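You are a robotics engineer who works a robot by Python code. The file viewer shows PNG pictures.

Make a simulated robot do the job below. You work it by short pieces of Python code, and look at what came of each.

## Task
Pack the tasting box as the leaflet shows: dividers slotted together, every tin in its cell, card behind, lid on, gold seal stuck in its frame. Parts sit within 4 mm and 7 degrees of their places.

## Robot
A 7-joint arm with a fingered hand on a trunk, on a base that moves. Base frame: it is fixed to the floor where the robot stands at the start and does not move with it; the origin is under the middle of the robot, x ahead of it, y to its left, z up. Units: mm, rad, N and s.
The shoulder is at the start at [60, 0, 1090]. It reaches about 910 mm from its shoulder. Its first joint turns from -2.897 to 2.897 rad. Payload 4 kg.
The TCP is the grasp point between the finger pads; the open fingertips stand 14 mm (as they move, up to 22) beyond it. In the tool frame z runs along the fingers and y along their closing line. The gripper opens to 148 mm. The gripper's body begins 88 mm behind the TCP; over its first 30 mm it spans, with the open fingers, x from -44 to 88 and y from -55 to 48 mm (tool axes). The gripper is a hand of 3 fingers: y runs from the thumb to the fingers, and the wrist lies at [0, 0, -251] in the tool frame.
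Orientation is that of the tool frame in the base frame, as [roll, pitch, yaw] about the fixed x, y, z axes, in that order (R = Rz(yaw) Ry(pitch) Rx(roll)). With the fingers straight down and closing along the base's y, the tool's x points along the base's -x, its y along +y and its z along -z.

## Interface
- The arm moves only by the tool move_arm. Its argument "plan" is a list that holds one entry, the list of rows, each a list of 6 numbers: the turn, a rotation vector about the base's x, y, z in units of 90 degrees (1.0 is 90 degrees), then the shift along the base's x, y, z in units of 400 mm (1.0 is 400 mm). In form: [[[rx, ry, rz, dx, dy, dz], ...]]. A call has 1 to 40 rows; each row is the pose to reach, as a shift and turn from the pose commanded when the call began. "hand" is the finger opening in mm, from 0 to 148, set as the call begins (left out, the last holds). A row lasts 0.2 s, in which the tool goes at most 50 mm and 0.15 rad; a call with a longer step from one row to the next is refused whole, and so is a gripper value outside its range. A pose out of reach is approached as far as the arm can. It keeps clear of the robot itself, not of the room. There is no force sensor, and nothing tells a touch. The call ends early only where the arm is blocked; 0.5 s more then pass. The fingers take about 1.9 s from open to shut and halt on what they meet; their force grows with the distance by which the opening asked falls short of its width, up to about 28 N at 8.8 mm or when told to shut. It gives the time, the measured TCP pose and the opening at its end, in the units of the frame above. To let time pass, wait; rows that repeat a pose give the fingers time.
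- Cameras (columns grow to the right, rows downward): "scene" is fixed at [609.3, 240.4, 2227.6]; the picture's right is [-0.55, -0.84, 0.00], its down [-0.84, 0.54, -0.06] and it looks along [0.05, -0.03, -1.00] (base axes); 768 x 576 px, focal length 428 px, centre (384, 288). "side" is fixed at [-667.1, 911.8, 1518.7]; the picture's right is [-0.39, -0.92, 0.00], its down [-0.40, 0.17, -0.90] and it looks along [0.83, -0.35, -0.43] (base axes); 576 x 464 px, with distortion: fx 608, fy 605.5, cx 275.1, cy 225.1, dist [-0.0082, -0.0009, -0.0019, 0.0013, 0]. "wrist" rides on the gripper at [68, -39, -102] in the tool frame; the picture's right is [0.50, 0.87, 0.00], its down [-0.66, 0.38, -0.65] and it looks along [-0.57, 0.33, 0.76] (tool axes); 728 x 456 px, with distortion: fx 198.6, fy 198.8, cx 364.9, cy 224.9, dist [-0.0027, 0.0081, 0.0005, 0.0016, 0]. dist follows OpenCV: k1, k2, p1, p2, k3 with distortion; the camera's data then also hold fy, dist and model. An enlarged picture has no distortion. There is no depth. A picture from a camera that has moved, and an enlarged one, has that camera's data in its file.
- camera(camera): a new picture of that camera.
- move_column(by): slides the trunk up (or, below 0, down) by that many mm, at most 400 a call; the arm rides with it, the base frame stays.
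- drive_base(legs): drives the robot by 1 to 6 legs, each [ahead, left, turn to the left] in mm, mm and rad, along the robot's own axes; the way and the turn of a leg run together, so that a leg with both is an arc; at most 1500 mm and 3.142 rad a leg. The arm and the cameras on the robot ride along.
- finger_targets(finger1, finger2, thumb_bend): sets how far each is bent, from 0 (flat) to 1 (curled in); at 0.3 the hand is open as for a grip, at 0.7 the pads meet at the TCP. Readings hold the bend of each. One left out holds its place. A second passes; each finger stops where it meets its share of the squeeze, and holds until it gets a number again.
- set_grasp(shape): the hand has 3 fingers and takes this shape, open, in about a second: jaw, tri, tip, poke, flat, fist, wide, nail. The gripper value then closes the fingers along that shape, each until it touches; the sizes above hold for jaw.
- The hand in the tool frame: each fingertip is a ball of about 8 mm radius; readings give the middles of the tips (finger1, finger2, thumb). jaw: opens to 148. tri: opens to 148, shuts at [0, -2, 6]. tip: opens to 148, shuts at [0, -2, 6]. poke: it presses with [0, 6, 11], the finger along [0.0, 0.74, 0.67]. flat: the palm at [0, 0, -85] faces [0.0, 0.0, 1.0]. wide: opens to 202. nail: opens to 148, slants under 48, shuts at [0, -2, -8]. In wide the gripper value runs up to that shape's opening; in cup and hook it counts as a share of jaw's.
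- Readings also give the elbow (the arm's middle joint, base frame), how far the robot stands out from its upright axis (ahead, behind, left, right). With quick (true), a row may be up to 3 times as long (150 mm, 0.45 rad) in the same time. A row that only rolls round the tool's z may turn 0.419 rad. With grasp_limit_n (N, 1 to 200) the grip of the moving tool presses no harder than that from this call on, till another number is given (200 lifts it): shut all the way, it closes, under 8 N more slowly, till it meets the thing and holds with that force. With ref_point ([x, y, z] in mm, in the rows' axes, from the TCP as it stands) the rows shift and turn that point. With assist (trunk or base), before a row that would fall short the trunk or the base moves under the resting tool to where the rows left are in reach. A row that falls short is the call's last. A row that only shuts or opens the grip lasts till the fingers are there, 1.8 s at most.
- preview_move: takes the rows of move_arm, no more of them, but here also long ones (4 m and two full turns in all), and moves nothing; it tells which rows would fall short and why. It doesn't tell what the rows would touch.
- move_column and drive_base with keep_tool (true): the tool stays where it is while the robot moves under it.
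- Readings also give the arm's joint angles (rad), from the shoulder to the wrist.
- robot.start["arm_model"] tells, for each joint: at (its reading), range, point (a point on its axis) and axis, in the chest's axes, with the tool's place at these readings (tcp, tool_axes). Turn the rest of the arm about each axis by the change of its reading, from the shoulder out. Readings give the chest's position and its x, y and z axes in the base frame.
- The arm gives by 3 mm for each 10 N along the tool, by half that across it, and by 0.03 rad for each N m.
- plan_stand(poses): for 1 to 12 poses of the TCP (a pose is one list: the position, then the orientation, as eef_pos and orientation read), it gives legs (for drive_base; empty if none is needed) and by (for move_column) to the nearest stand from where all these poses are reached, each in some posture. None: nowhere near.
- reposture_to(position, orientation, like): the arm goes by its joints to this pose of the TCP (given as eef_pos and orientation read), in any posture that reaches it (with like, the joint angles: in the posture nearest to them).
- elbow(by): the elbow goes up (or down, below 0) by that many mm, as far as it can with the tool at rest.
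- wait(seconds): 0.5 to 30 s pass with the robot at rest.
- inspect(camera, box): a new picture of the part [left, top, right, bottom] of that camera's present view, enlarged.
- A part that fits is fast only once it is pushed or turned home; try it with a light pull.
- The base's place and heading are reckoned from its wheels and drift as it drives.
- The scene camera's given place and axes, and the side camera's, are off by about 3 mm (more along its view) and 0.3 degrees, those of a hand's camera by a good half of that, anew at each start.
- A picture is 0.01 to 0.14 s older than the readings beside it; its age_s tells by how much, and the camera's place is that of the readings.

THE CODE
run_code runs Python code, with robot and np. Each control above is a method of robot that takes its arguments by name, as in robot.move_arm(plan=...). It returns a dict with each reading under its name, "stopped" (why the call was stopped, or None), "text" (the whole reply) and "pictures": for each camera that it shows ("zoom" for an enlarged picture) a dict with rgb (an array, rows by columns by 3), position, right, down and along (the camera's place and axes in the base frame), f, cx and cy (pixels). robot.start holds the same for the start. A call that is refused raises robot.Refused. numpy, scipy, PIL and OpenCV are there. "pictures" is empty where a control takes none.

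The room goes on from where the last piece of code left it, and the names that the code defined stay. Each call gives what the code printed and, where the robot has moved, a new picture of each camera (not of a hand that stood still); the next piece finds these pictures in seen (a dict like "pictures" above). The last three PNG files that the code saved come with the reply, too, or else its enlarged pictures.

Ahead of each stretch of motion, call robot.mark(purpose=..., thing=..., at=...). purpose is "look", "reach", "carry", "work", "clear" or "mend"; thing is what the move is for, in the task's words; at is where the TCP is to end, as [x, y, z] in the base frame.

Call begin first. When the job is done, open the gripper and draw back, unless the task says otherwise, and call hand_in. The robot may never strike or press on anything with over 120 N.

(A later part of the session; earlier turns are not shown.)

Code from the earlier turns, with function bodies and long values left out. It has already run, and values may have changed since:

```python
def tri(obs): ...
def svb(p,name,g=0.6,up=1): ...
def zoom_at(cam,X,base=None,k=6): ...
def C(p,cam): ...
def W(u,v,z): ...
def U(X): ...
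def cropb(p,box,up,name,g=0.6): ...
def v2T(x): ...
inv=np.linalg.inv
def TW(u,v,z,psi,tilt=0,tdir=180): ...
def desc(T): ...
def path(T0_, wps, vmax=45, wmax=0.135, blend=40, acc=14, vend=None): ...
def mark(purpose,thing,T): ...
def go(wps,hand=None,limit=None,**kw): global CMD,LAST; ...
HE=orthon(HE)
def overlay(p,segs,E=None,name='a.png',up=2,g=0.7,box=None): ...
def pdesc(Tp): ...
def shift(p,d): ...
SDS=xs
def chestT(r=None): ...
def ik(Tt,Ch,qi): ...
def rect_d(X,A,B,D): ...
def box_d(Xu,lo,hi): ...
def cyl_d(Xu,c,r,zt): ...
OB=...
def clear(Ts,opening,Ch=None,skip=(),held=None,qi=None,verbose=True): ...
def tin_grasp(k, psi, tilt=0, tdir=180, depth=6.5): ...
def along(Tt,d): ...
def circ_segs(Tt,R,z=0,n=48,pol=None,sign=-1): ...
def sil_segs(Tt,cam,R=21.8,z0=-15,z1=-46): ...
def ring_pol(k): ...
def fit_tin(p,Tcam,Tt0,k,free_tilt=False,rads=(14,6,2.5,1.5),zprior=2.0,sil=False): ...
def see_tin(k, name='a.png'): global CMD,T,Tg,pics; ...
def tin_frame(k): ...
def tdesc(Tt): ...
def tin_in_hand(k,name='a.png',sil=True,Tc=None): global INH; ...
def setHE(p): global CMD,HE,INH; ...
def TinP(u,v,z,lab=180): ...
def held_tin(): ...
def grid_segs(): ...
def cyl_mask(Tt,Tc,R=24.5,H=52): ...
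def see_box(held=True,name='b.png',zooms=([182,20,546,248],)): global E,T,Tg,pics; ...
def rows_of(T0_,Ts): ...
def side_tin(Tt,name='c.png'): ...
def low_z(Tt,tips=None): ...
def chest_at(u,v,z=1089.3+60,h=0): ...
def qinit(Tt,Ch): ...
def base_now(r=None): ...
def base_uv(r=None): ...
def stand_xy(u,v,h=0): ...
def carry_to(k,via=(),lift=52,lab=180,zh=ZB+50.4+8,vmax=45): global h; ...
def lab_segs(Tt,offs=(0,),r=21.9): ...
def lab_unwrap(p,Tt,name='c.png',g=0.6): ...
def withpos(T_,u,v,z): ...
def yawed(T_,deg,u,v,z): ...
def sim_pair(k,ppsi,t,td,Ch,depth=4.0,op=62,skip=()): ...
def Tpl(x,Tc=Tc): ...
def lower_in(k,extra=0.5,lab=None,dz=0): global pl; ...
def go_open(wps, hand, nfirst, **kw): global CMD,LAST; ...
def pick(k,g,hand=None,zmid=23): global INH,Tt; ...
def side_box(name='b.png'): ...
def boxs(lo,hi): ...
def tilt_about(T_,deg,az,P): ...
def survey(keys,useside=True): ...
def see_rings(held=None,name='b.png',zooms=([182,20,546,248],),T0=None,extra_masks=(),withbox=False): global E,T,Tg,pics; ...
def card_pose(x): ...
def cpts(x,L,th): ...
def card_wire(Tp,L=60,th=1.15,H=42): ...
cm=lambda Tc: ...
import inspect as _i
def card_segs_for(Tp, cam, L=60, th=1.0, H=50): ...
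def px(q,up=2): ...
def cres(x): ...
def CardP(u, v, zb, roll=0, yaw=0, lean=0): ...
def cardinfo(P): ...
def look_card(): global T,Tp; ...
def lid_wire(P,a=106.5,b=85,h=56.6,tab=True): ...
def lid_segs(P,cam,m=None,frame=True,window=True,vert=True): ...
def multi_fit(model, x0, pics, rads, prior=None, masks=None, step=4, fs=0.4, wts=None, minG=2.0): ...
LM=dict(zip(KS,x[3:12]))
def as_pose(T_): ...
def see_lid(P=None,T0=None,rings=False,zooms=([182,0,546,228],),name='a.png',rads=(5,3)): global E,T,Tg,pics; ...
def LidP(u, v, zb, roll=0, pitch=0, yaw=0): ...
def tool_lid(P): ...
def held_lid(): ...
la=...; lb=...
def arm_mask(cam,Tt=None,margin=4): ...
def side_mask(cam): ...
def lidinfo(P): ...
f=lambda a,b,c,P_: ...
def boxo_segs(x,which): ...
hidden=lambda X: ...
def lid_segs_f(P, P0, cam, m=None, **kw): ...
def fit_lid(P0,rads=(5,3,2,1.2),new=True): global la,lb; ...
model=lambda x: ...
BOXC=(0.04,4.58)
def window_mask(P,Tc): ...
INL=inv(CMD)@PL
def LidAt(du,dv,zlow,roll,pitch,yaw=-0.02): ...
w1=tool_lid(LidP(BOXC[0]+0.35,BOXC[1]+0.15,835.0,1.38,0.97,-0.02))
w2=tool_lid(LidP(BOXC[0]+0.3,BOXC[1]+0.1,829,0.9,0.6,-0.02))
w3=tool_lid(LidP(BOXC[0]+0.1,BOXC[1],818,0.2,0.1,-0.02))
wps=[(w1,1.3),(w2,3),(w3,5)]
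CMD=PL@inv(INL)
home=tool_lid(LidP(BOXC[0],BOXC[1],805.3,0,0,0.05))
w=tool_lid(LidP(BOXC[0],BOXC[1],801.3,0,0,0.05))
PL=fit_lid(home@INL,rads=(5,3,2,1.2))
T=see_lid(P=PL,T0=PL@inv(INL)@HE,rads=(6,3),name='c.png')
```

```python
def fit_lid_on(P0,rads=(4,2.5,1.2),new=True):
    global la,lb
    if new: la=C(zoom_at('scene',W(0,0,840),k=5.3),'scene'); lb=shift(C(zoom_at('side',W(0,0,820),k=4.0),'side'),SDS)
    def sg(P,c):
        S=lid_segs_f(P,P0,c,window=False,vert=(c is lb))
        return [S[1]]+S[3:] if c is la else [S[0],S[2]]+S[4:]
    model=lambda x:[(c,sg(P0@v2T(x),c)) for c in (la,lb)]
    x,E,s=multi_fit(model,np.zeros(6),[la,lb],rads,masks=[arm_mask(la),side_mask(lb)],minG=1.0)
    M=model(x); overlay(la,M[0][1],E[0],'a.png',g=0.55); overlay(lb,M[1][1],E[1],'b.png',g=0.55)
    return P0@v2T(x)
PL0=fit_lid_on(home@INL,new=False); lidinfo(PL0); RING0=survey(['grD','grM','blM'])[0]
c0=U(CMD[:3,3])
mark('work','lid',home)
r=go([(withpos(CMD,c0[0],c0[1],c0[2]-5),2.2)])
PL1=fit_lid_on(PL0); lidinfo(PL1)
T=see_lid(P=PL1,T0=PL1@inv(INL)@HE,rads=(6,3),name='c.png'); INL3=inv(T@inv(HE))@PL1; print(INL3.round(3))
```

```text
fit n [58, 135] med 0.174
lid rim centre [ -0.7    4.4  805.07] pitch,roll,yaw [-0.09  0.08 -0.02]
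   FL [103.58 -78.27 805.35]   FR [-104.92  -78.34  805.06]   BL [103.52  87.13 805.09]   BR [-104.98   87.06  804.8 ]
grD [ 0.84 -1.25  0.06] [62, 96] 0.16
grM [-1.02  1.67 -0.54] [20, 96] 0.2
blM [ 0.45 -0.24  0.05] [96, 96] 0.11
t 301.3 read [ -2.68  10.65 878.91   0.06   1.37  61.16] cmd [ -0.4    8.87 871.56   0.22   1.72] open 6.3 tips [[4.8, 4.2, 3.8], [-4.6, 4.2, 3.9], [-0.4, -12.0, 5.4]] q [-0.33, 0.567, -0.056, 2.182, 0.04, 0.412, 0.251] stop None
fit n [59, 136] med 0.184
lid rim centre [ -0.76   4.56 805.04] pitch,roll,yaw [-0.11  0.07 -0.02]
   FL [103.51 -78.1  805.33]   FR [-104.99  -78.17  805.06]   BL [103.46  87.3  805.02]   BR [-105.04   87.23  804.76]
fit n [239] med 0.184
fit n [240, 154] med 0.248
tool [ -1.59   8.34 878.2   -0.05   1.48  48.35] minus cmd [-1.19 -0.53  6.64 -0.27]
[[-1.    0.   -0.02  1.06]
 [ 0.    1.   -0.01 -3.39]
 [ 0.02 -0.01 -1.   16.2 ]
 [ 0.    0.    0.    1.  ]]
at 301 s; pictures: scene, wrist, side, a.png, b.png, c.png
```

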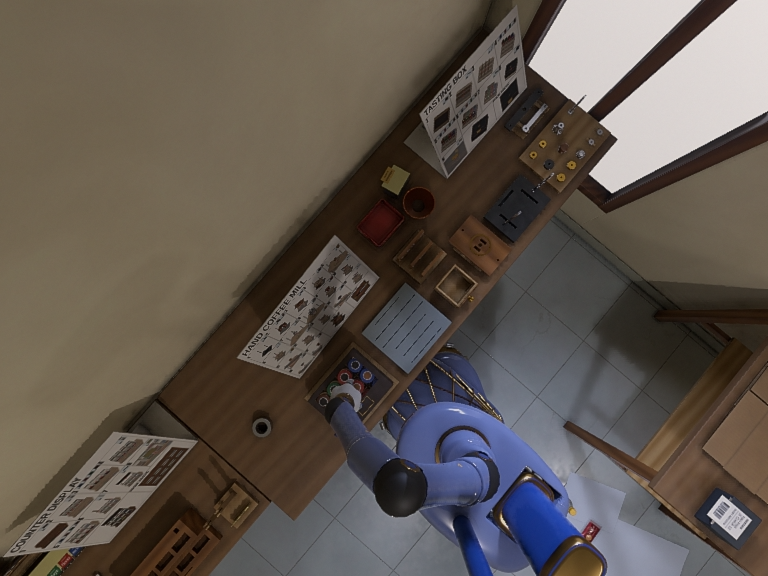

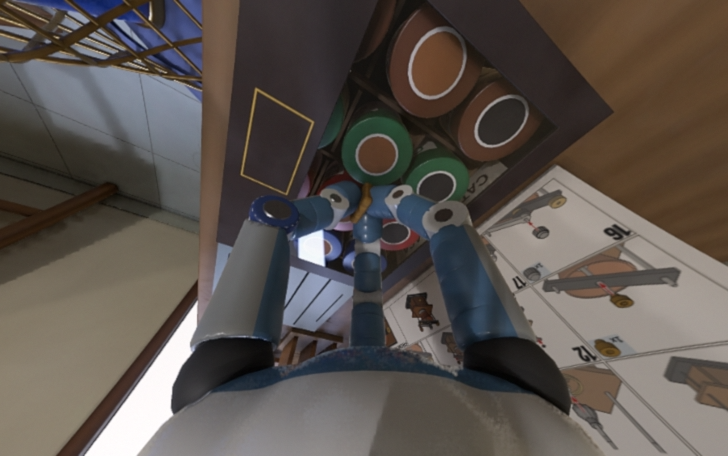

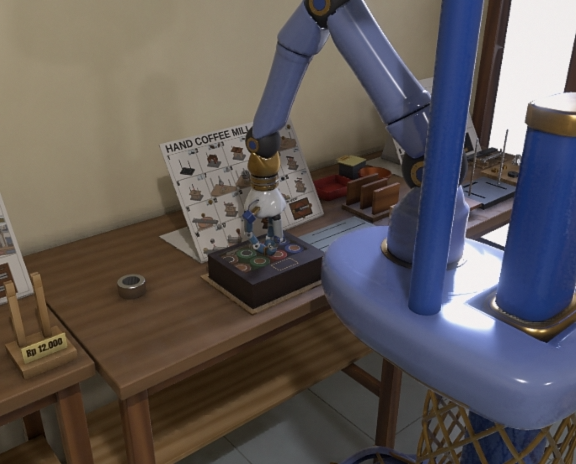

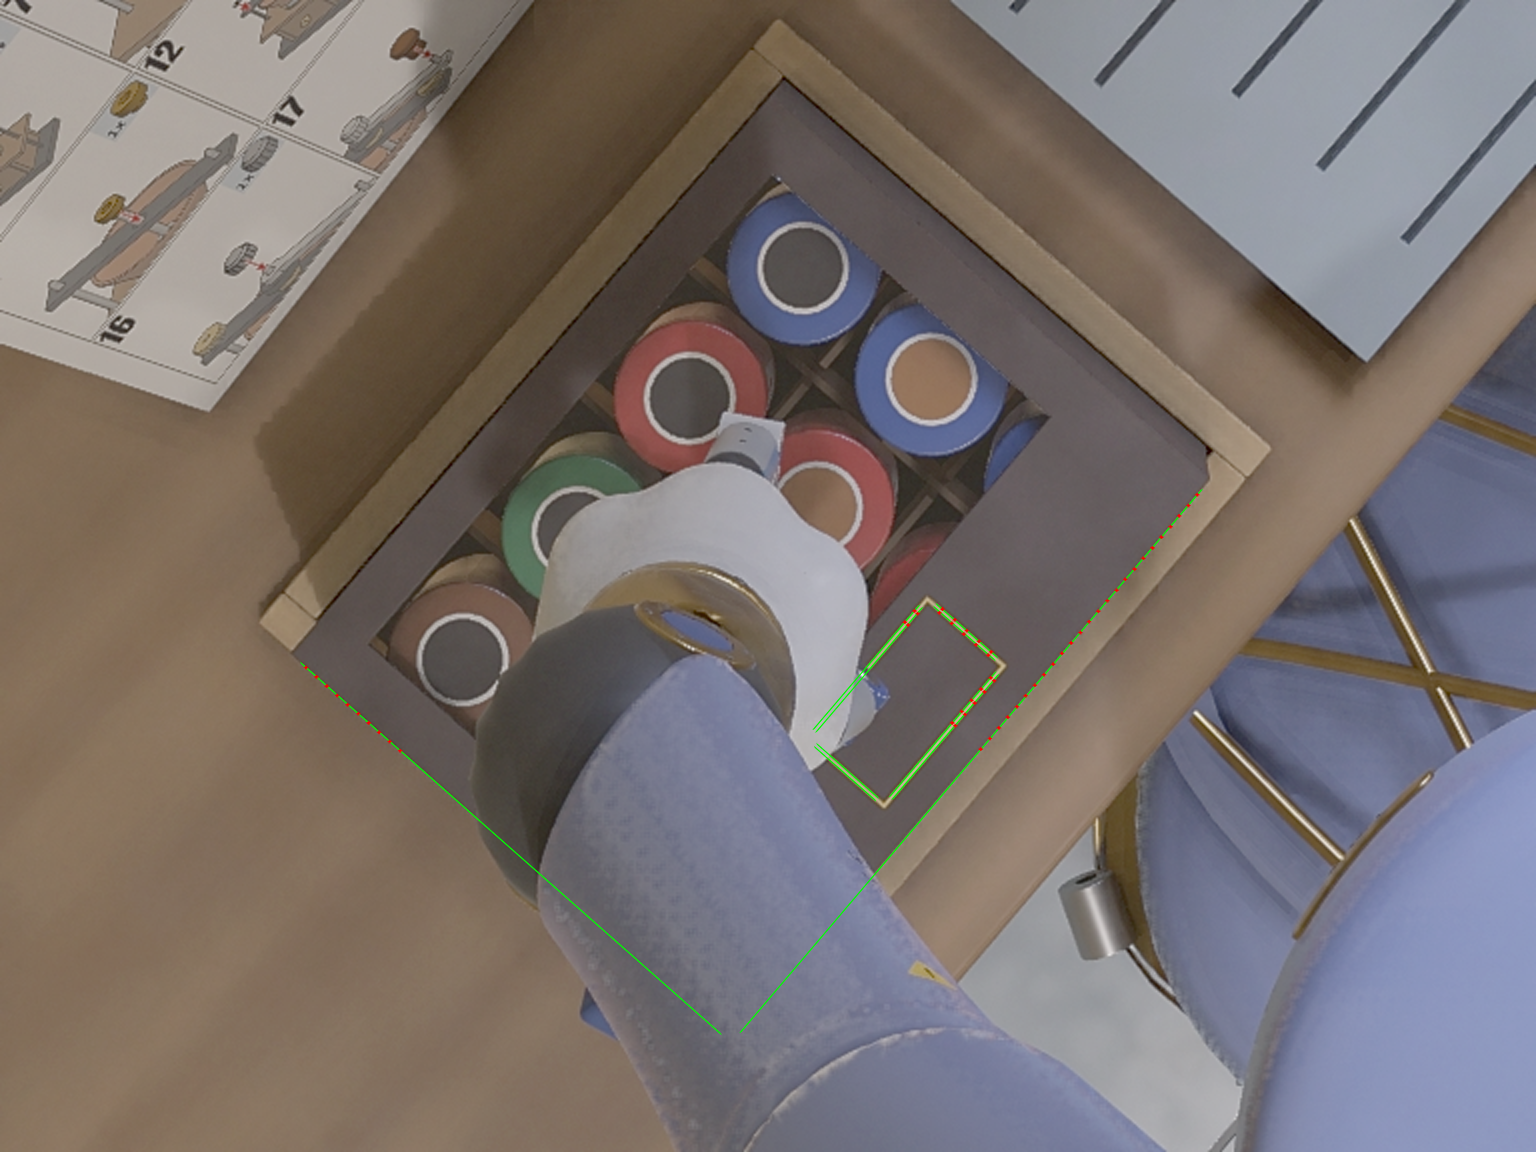

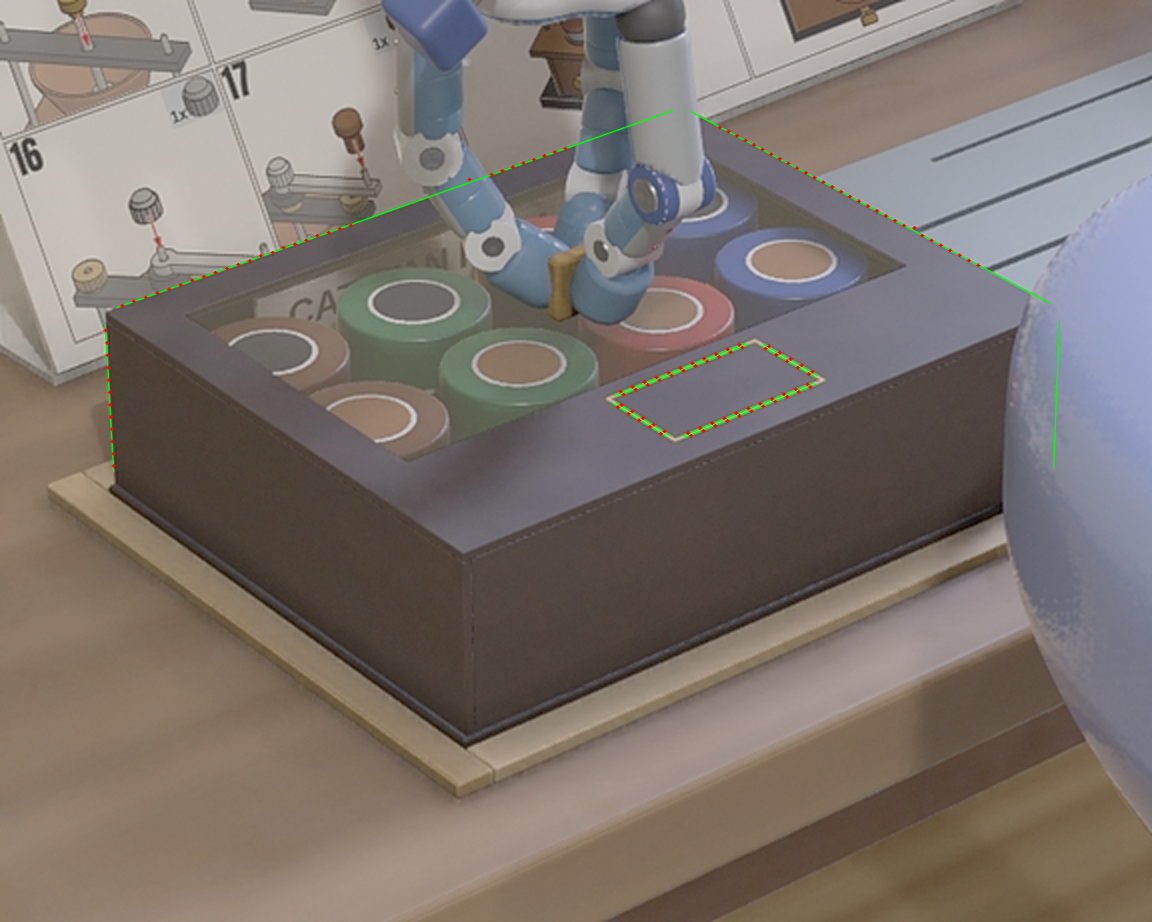

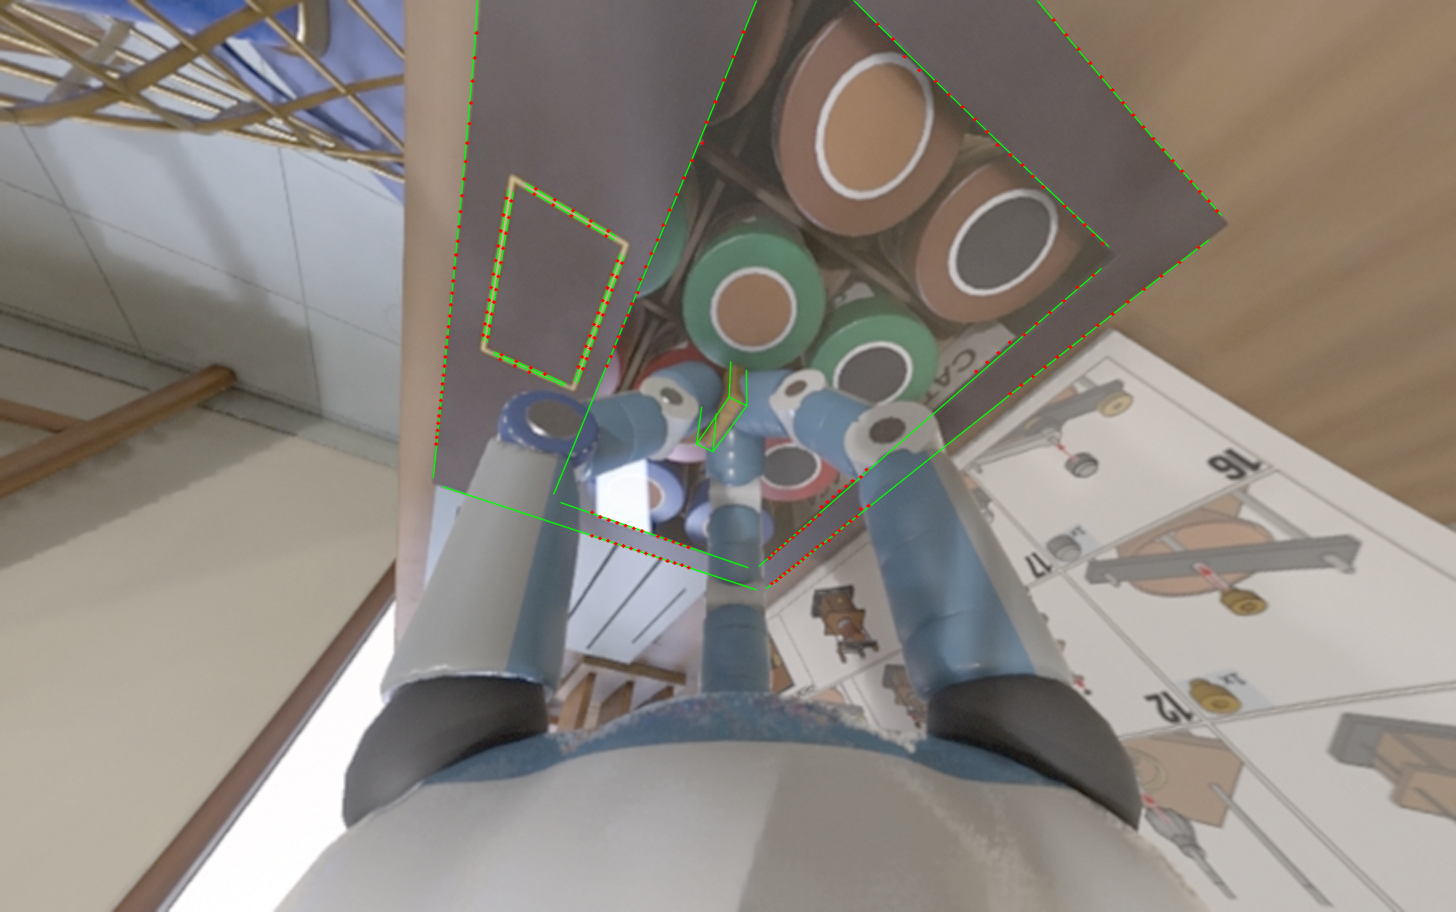

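```python
c0=U(CMD[:3,3])
r=go([(withpos(CMD,c0[0]-0.3,c0[1],883.0),4)])
PL2=fit_lid_on(PL1@v2T([0,0,1.5,0,0,0]),rads=(5,3,2,1.2)); lidinfo(PL2)
T=see_lid(P=PL2,T0=PL2@inv(INL)@HE,rads=(6,3),name='c.png'); print((inv(T@inv(HE))@PL2).round(3)); survey(['grD','blM','blD'])
```

```text
t 302.4 read [ -2.87  10.6  882.51   0.05   1.45  52.12] cmd [ -0.7    8.87 883.     0.22   1.72] open 6.2 tips [[4.8, 3.8, 5.4], [-4.6, 4.2, 3.9], [-0.4, -12.0, 5.4]] q [-0.332, 0.55, -0.058, 2.187, 0.038, 0.424, 0.253] stop None
fit n [58, 137] med 0.171
lid rim centre [ -1.05   5.6  808.82] pitch,roll,yaw [ 0.34 -0.23  0.04]
   FL [103.14 -77.17 807.92]   FR [-105.36  -77.03  808.76]   BL [103.25  88.23 808.89]   BR [-105.24   88.36  809.73]
fit n [235] med 0.253
fit n [237, 152] med 0.258
tool [ -1.54   8.68 883.17  -0.02   1.63  45.88] minus cmd [-0.84 -0.19  0.17 -0.24]
[[-1.    0.   -0.02  1.08]
 [ 0.    1.   -0.03 -3.07]
 [ 0.02 -0.03 -1.   17.39]
 [ 0.    0.    0.    1.  ]]
grD [ 0.72 -1.18  0.08] [59, 96] 0.14
blM [ 0.29 -0.16  0.08] [96, 96] 0.11
blD [ 0.47 -0.76 -0.01] [96, 51] 0.1
at 302 s; pictures: scene, wrist, side, a.png, b.png, c.png
```

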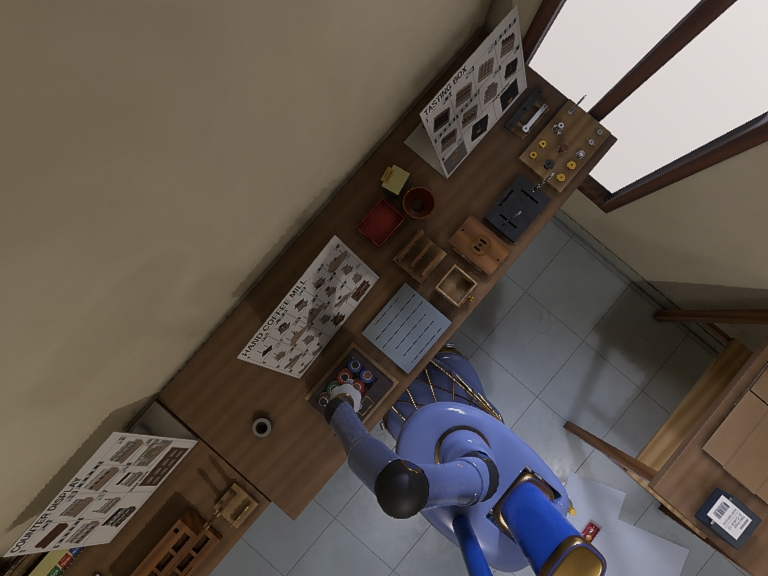

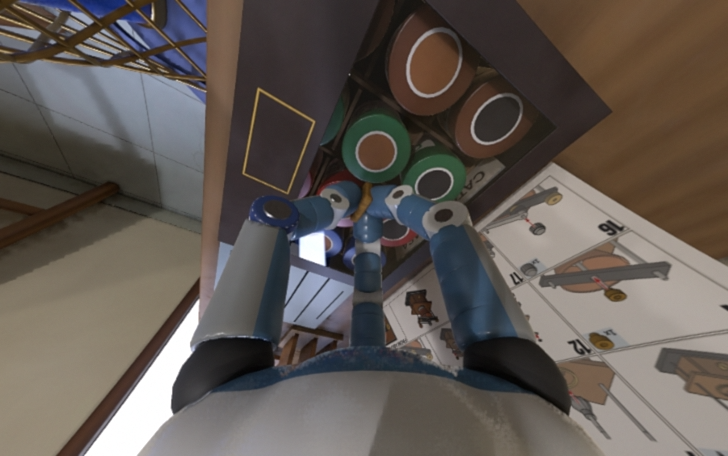

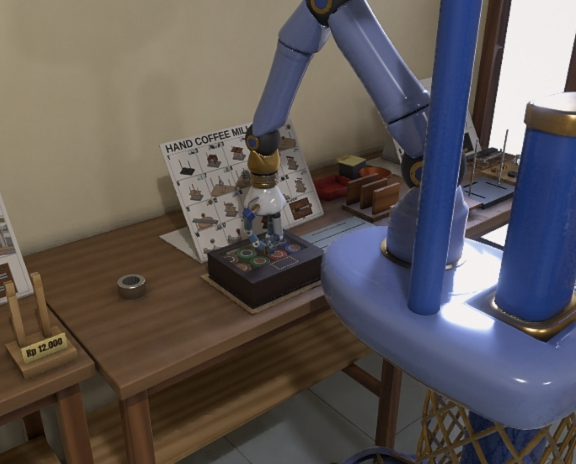

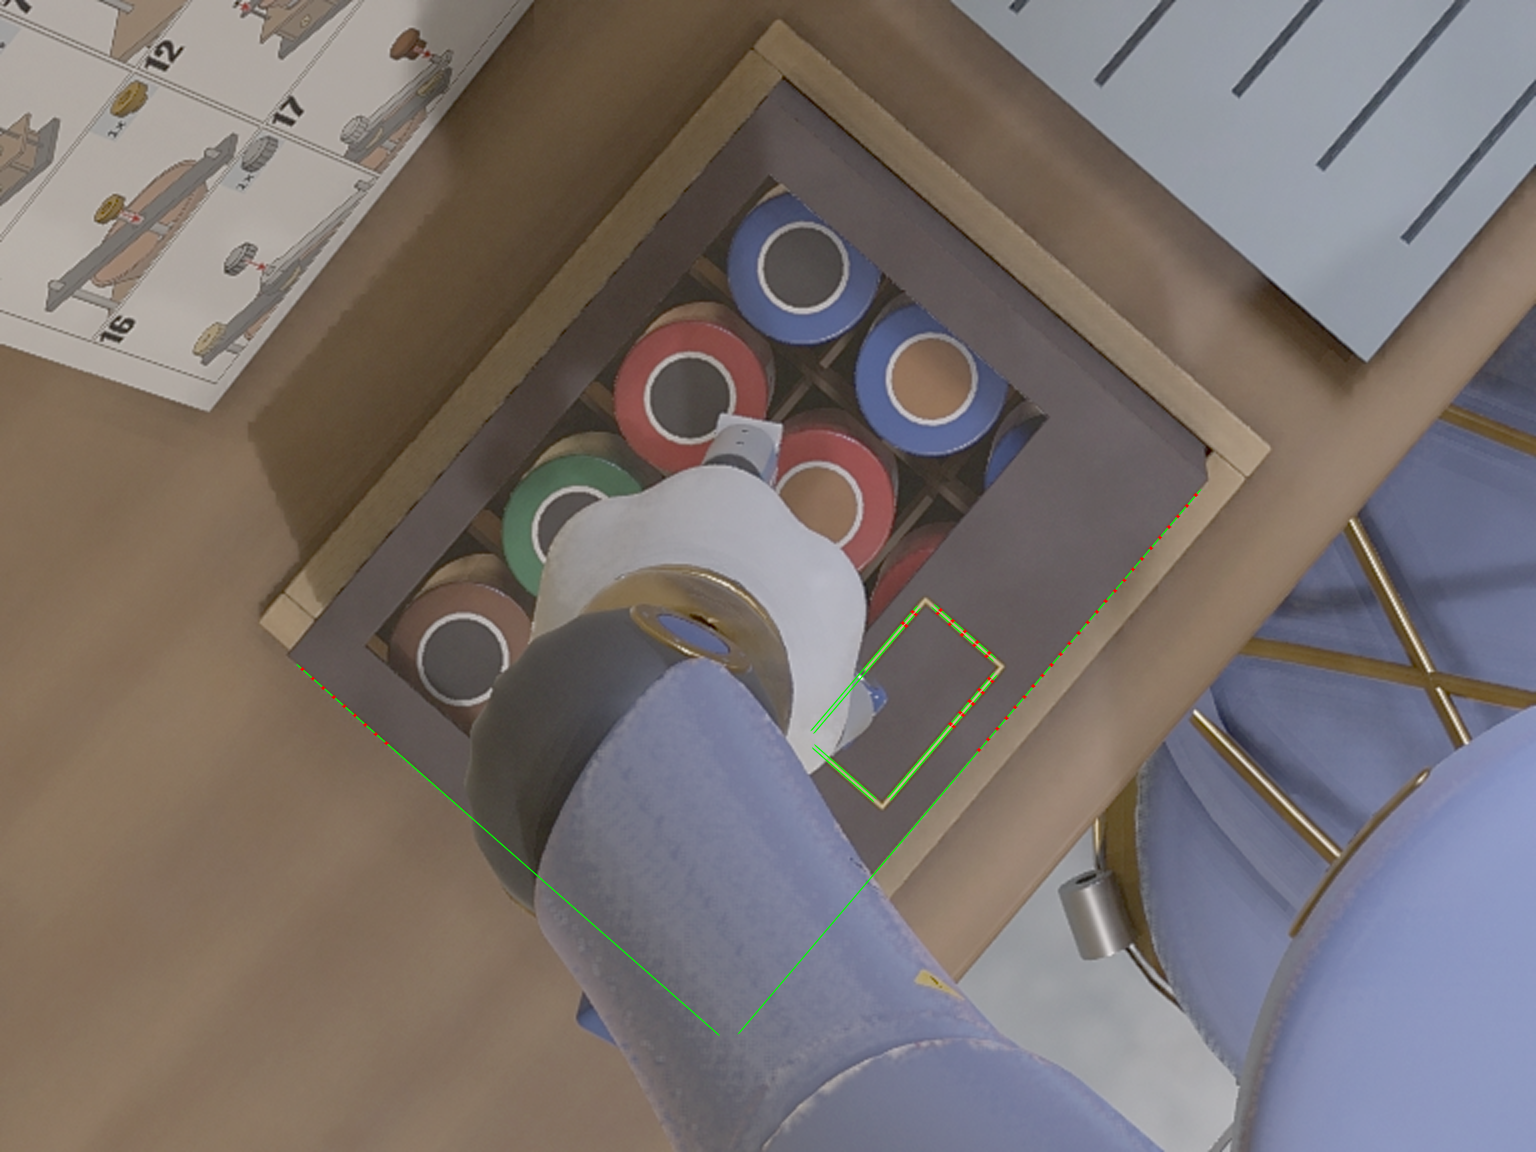

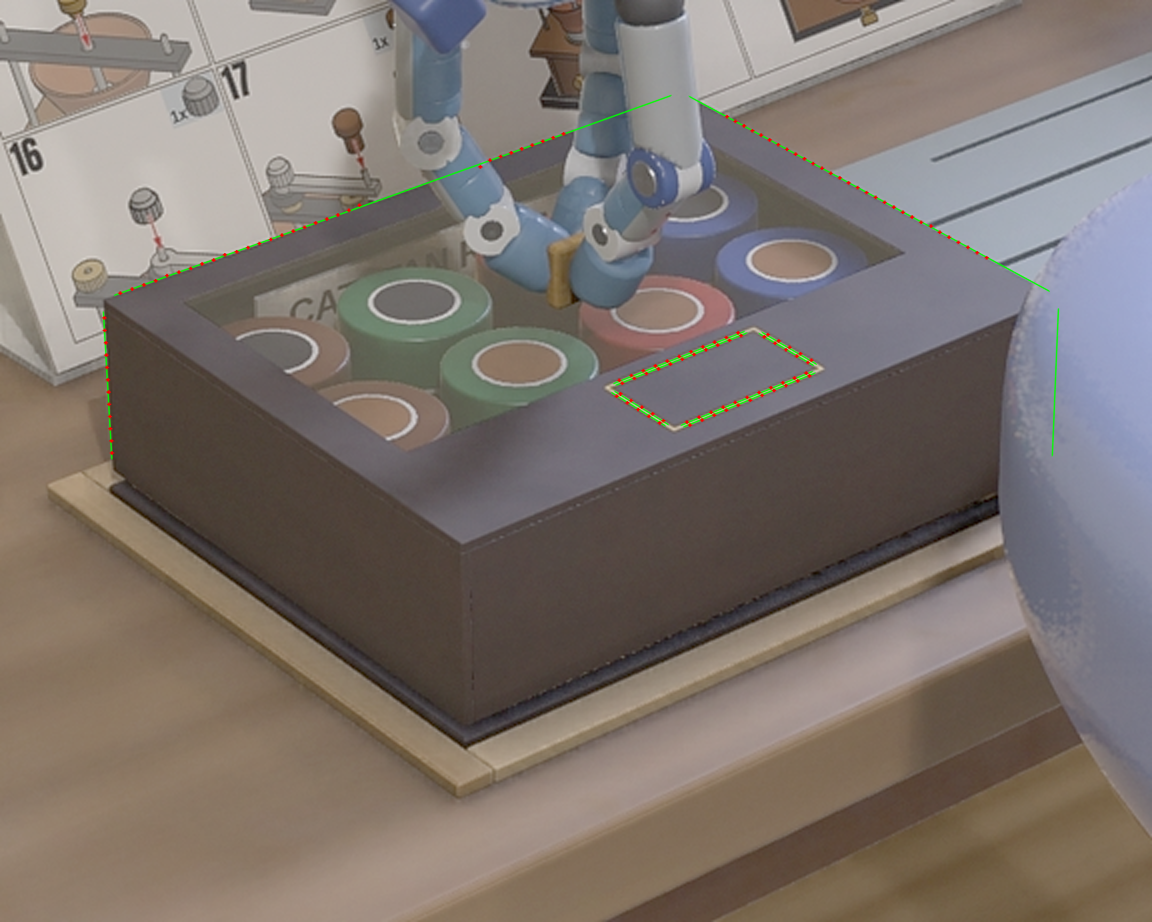

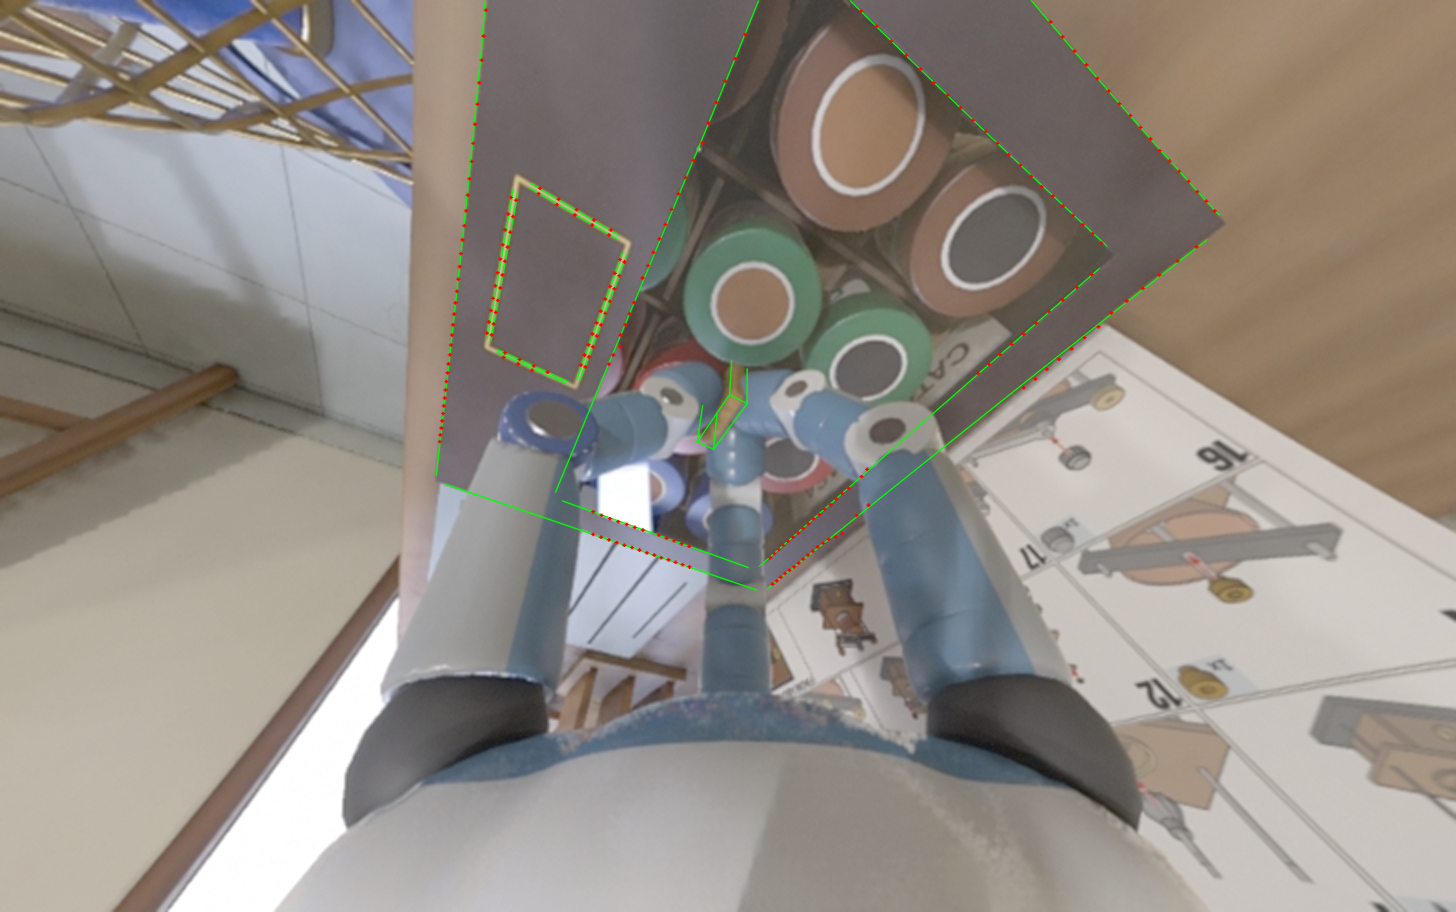

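```python
c0=U(CMD[:3,3])
mark('work','lid',home)
r=go([(withpos(CMD,c0[0]+0.7,c0[1]-0.6,881.0),2),(withpos(CMD,c0[0]+0.7,c0[1]-0.6,877.3),2)],blend=0.3)
PL3=fit_lid_on(PL1,rads=(4,2.5,1.2)); lidinfo(PL3)
sa=C(zoom_at('scene',W(-605,365,860),k=6),'scene'); svb(sa,'a.png',0.7,2)
sb=shift(C(zoom_at('side',W(-605,365,860),k=6),'side'),SDS); svb(sb,'b.png',0.7,2)
```

```text
t 303.3 read [ -2.41  10.82 879.91  -0.06   1.45  52.  ] cmd [  0.     8.27 877.3    0.22   1.72] open 6.2 tips [[4.8, 3.8, 5.4], [-4.6, 4.2, 3.9], [-0.4, -12.0, 5.4]] q [-0.333, 0.564, -0.056, 2.185, 0.038, 0.414, 0.253] stop None
fit n [58, 136] med 0.175
lid rim centre [ -0.42   4.76 805.11] pitch,roll,yaw [-0.1   0.07 -0.01]
   FL [103.84 -77.92 805.39]   FR [-104.66  -77.95  805.12]   BL [103.82  87.48 805.09]   BR [-104.68   87.45  804.83]
at 303 s; pictures: scene, wrist, side, a.png, b.png
```

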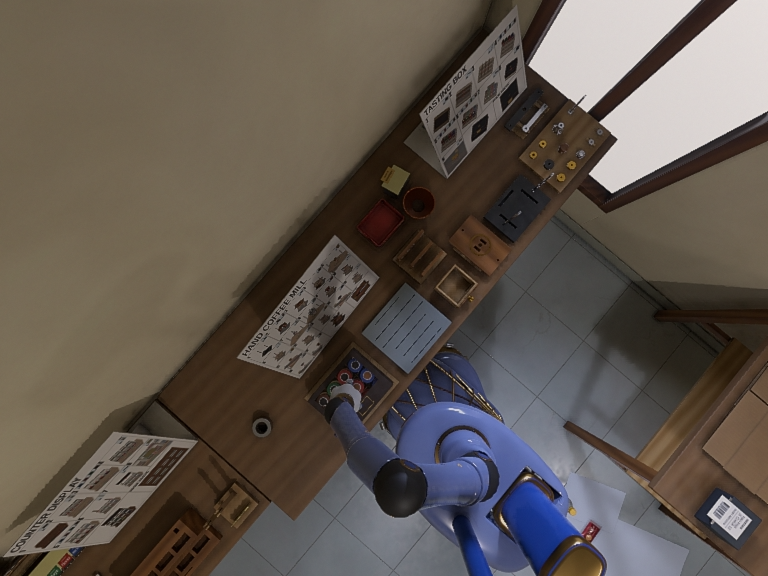

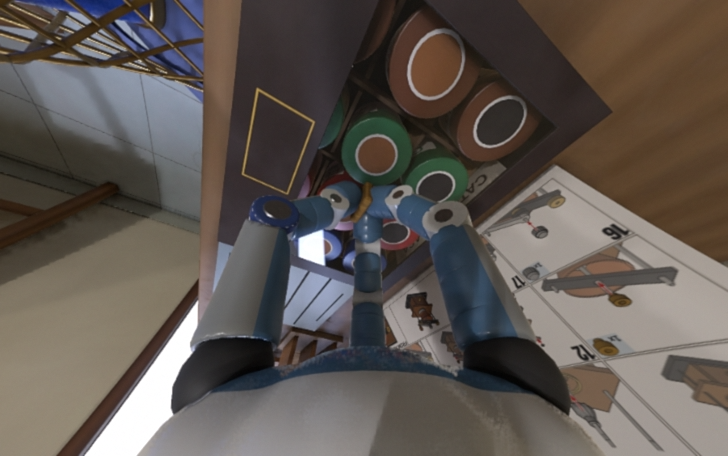

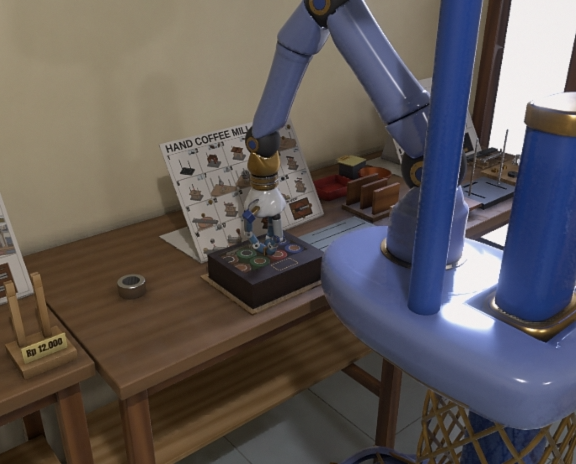

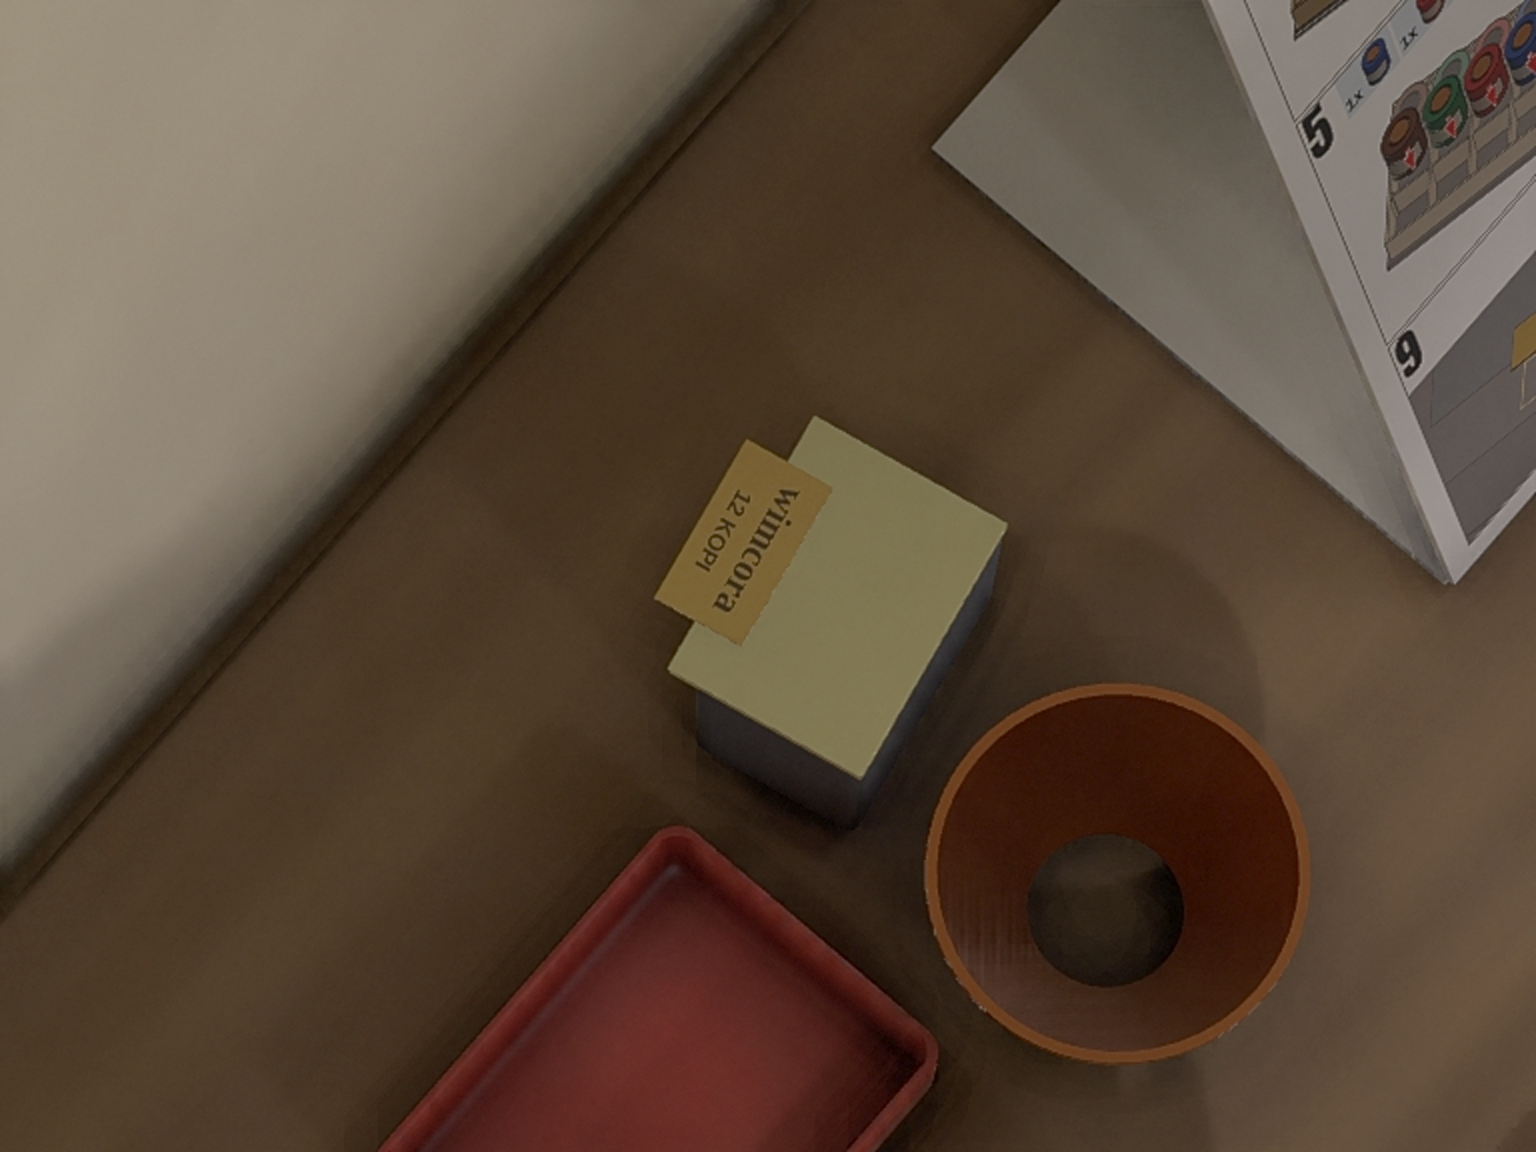

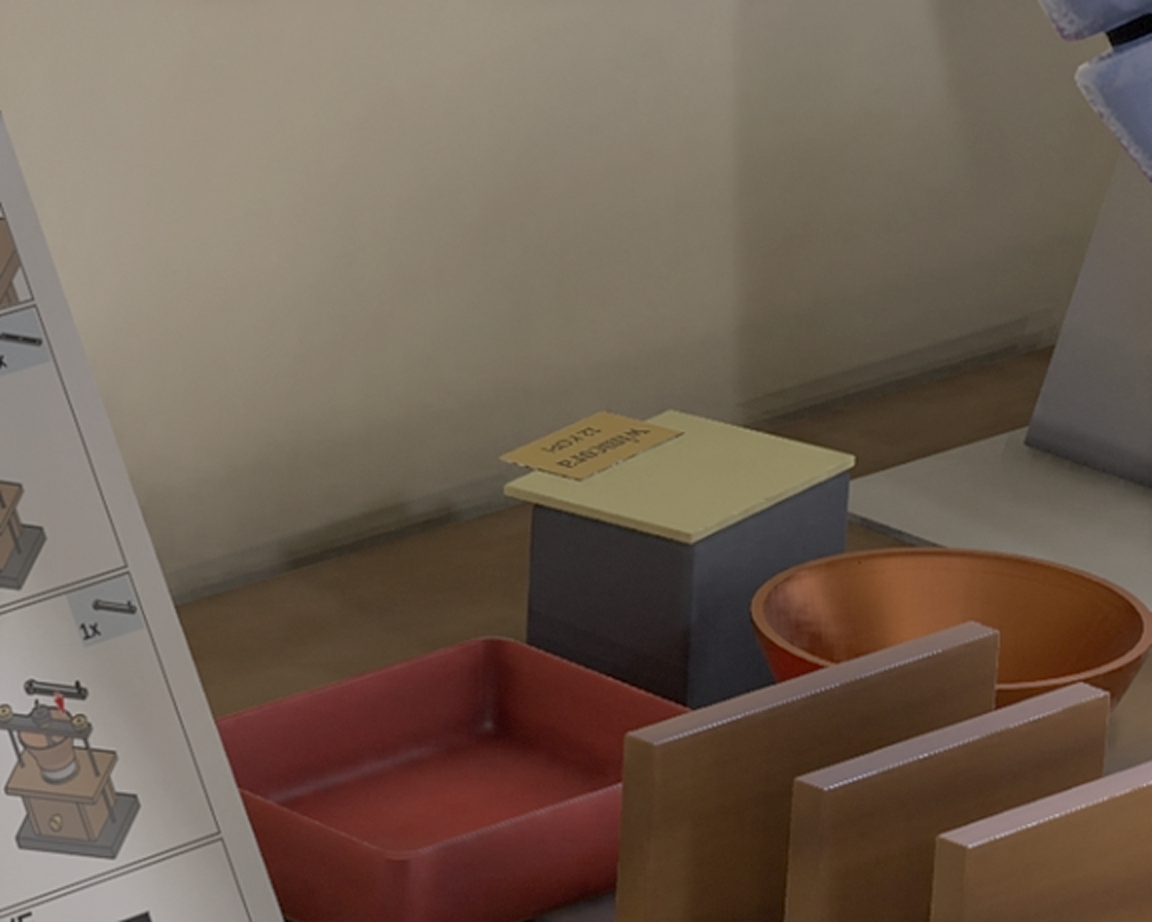

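```python
LIDON=PL3.copy(); FRAME=LIDON@v2T([0,LM['fy'],0,0,0,0]); print('frame',pdesc(FRAME))
pairs={'farL':((654,598),(499,459)),'farR':((746,439),(605,410)),'nearR':((833,488),(684,434)),'nearL':((741,645),(580,480)),
       'padFarL':((668,669),(504,488)),'padFarR':((814,416),(671,409)),'padNearR':((1008,524),(855,457)),'padNearL':((862,777),(692,536))}
SP={}
for k_,(qa,qb) in pairs.items():
    X,e=tri([(sa,px(qa)),(sb,px(qb))]); SP[k_]=U(X); print(k_,U(X).round(2),e.round(2))
d=lambda a,b:np.linalg.norm(SP[a][:2]-SP[b][:2]).round(2)
print(d('farL','farR'),d('nearL','nearR'),d('farL','nearL'),d('farR','nearR'),'pad',d('padFarL','padFarR'),d('padFarL','padNearL'))
v_=SP['padFarR']-SP['padFarL']; print('yaw',np.degrees(np.arctan2(v_[1],-v_[0])))
cropb(sb,[220,190,380,270],9,'a.png',g=0.7)
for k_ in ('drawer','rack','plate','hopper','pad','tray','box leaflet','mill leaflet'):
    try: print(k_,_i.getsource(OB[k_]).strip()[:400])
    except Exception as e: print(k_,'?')
```

```text
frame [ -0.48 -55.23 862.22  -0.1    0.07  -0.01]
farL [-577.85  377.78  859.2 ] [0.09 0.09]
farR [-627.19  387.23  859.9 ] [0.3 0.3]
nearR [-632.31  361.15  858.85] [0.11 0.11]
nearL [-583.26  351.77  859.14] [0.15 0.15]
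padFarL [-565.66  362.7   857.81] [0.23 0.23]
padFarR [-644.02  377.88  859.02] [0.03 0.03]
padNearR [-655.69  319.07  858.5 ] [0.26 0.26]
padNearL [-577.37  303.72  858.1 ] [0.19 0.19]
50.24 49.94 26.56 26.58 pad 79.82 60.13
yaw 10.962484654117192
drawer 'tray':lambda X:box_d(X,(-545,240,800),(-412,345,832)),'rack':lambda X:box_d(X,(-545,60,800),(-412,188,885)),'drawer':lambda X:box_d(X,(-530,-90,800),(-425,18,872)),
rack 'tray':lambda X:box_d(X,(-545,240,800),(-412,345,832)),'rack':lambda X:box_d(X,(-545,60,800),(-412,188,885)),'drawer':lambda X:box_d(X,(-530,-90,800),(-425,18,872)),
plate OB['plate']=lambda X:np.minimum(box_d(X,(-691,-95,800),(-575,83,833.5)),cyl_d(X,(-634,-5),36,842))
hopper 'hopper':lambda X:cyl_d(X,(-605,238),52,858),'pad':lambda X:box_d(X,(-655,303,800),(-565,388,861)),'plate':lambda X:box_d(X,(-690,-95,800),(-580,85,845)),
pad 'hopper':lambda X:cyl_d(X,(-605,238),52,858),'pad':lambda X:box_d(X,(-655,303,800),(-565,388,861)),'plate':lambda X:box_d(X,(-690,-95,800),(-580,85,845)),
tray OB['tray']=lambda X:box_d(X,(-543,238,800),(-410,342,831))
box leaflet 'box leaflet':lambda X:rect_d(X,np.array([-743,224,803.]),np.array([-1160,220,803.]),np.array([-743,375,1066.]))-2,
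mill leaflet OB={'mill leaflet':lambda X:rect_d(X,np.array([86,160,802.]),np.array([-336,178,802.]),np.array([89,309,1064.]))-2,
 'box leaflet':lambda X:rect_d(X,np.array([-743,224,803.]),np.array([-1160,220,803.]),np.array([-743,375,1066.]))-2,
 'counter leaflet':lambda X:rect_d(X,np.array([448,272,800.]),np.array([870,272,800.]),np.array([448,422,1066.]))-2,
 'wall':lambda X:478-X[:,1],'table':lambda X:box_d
at 303 s; pictures: a.png
```

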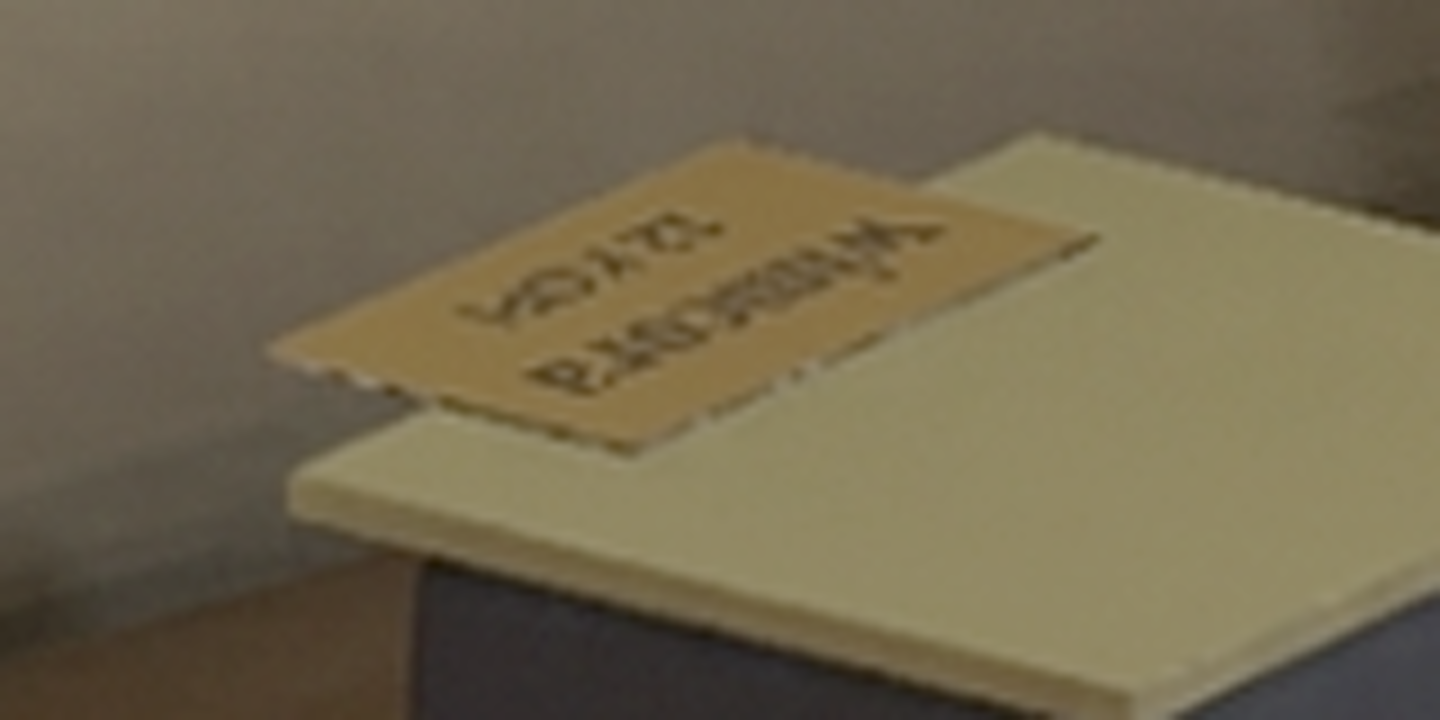

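```python
OB['lid']=lambda X:box_d(X,(-108,-81,800),(107,91,862.2)); OB['tab']=lambda X:box_d(X,(-11,2,860),(10,8,882.5))
c0=U(CMD[:3,3]); up=TW(-14,22,940,6)
mark('clear','lid',up)
r=go([(withpos(CMD,c0[0],c0[1],881.5),2.2),(withpos(CMD,c0[0],c0[1],905),16),(up,25)],hand=24,blend=[0.5,12])
PL4=fit_lid_on(PL3); lidinfo(PL4)
T=see_lid(P=PL4,rads=(7,3),name='c.png')
SC_=(-590,-331); b0=base_uv(); TOOL_IN_CHEST=inv(chestT())@CMD; print(b0)
for f_ in np.linspace(0,1,8):
    Ch=chest_at(b0[0]+f_*(SC_[0]-b0[0]),b0[1]+f_*(SC_[1]-b0[1])); print(desc(Ch@TOOL_IN_CHEST)[:3].round(0),end=' '); clear([Ch@TOOL_IN_CHEST],148,Ch)
```

```text
t 305.0 read [ -16.46   22.99  939.81    5.56    0.67 -179.37] cmd [-14.  22. 940.   6.   0.] open 23.0 tips [[17.0, 10.1, 5.3], [-17.2, 10.6, 6.2], [0.2, -19.6, 5.7]] q [-0.257, 0.405, -0.031, 2.173, 0.019, 0.553, 0.119] stop None
fit n [47, 156] med 0.166
lid rim centre [ -0.24   4.53 805.16] pitch,roll,yaw [-0.09  0.06  0.11]
   FL [103.85 -78.36 805.4 ]   FR [-104.65  -77.98  805.17]   BL [104.16  87.04 805.15]   BR [-104.34   87.42  804.92]
fit n [212] med 0.262
fit n [226, 220] med 0.209
tool [-15.54  21.69 939.91   5.57   0.4  177.94] minus cmd [-1.54 -0.31 -0.09 -0.43]
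[-104.32 -401.23    0.17]
[-17.  20. 940.] ik err 0.0 q4 min 2.17 q7 0.13 0.13 []
[-86.  30. 940.] ik err 0.0 q4 min 2.17 q7 0.13 0.13 []
[-156.   40.  940.] ik err 0.0 q4 min 2.17 q7 0.13 0.13 []
[-225.   50.  940.] ik err 0.0 q4 min 2.17 q7 0.13 0.13 []
[-295.   60.  940.] ik err 0.0 q4 min 2.17 q7 0.13 0.13 []
[-364.   71.  940.] ik err 0.0 q4 min 2.17 q7 0.13 0.13 []
[-433.   81.  940.] ik err 0.0 q4 min 2.17 q7 0.13 0.13 []
[-503.   91.  940.] ik err 0.0 q4 min 2.17 q7 0.13 0.13 []
at 305 s; pictures: scene, wrist, side, a.png, b.png, c.png
```

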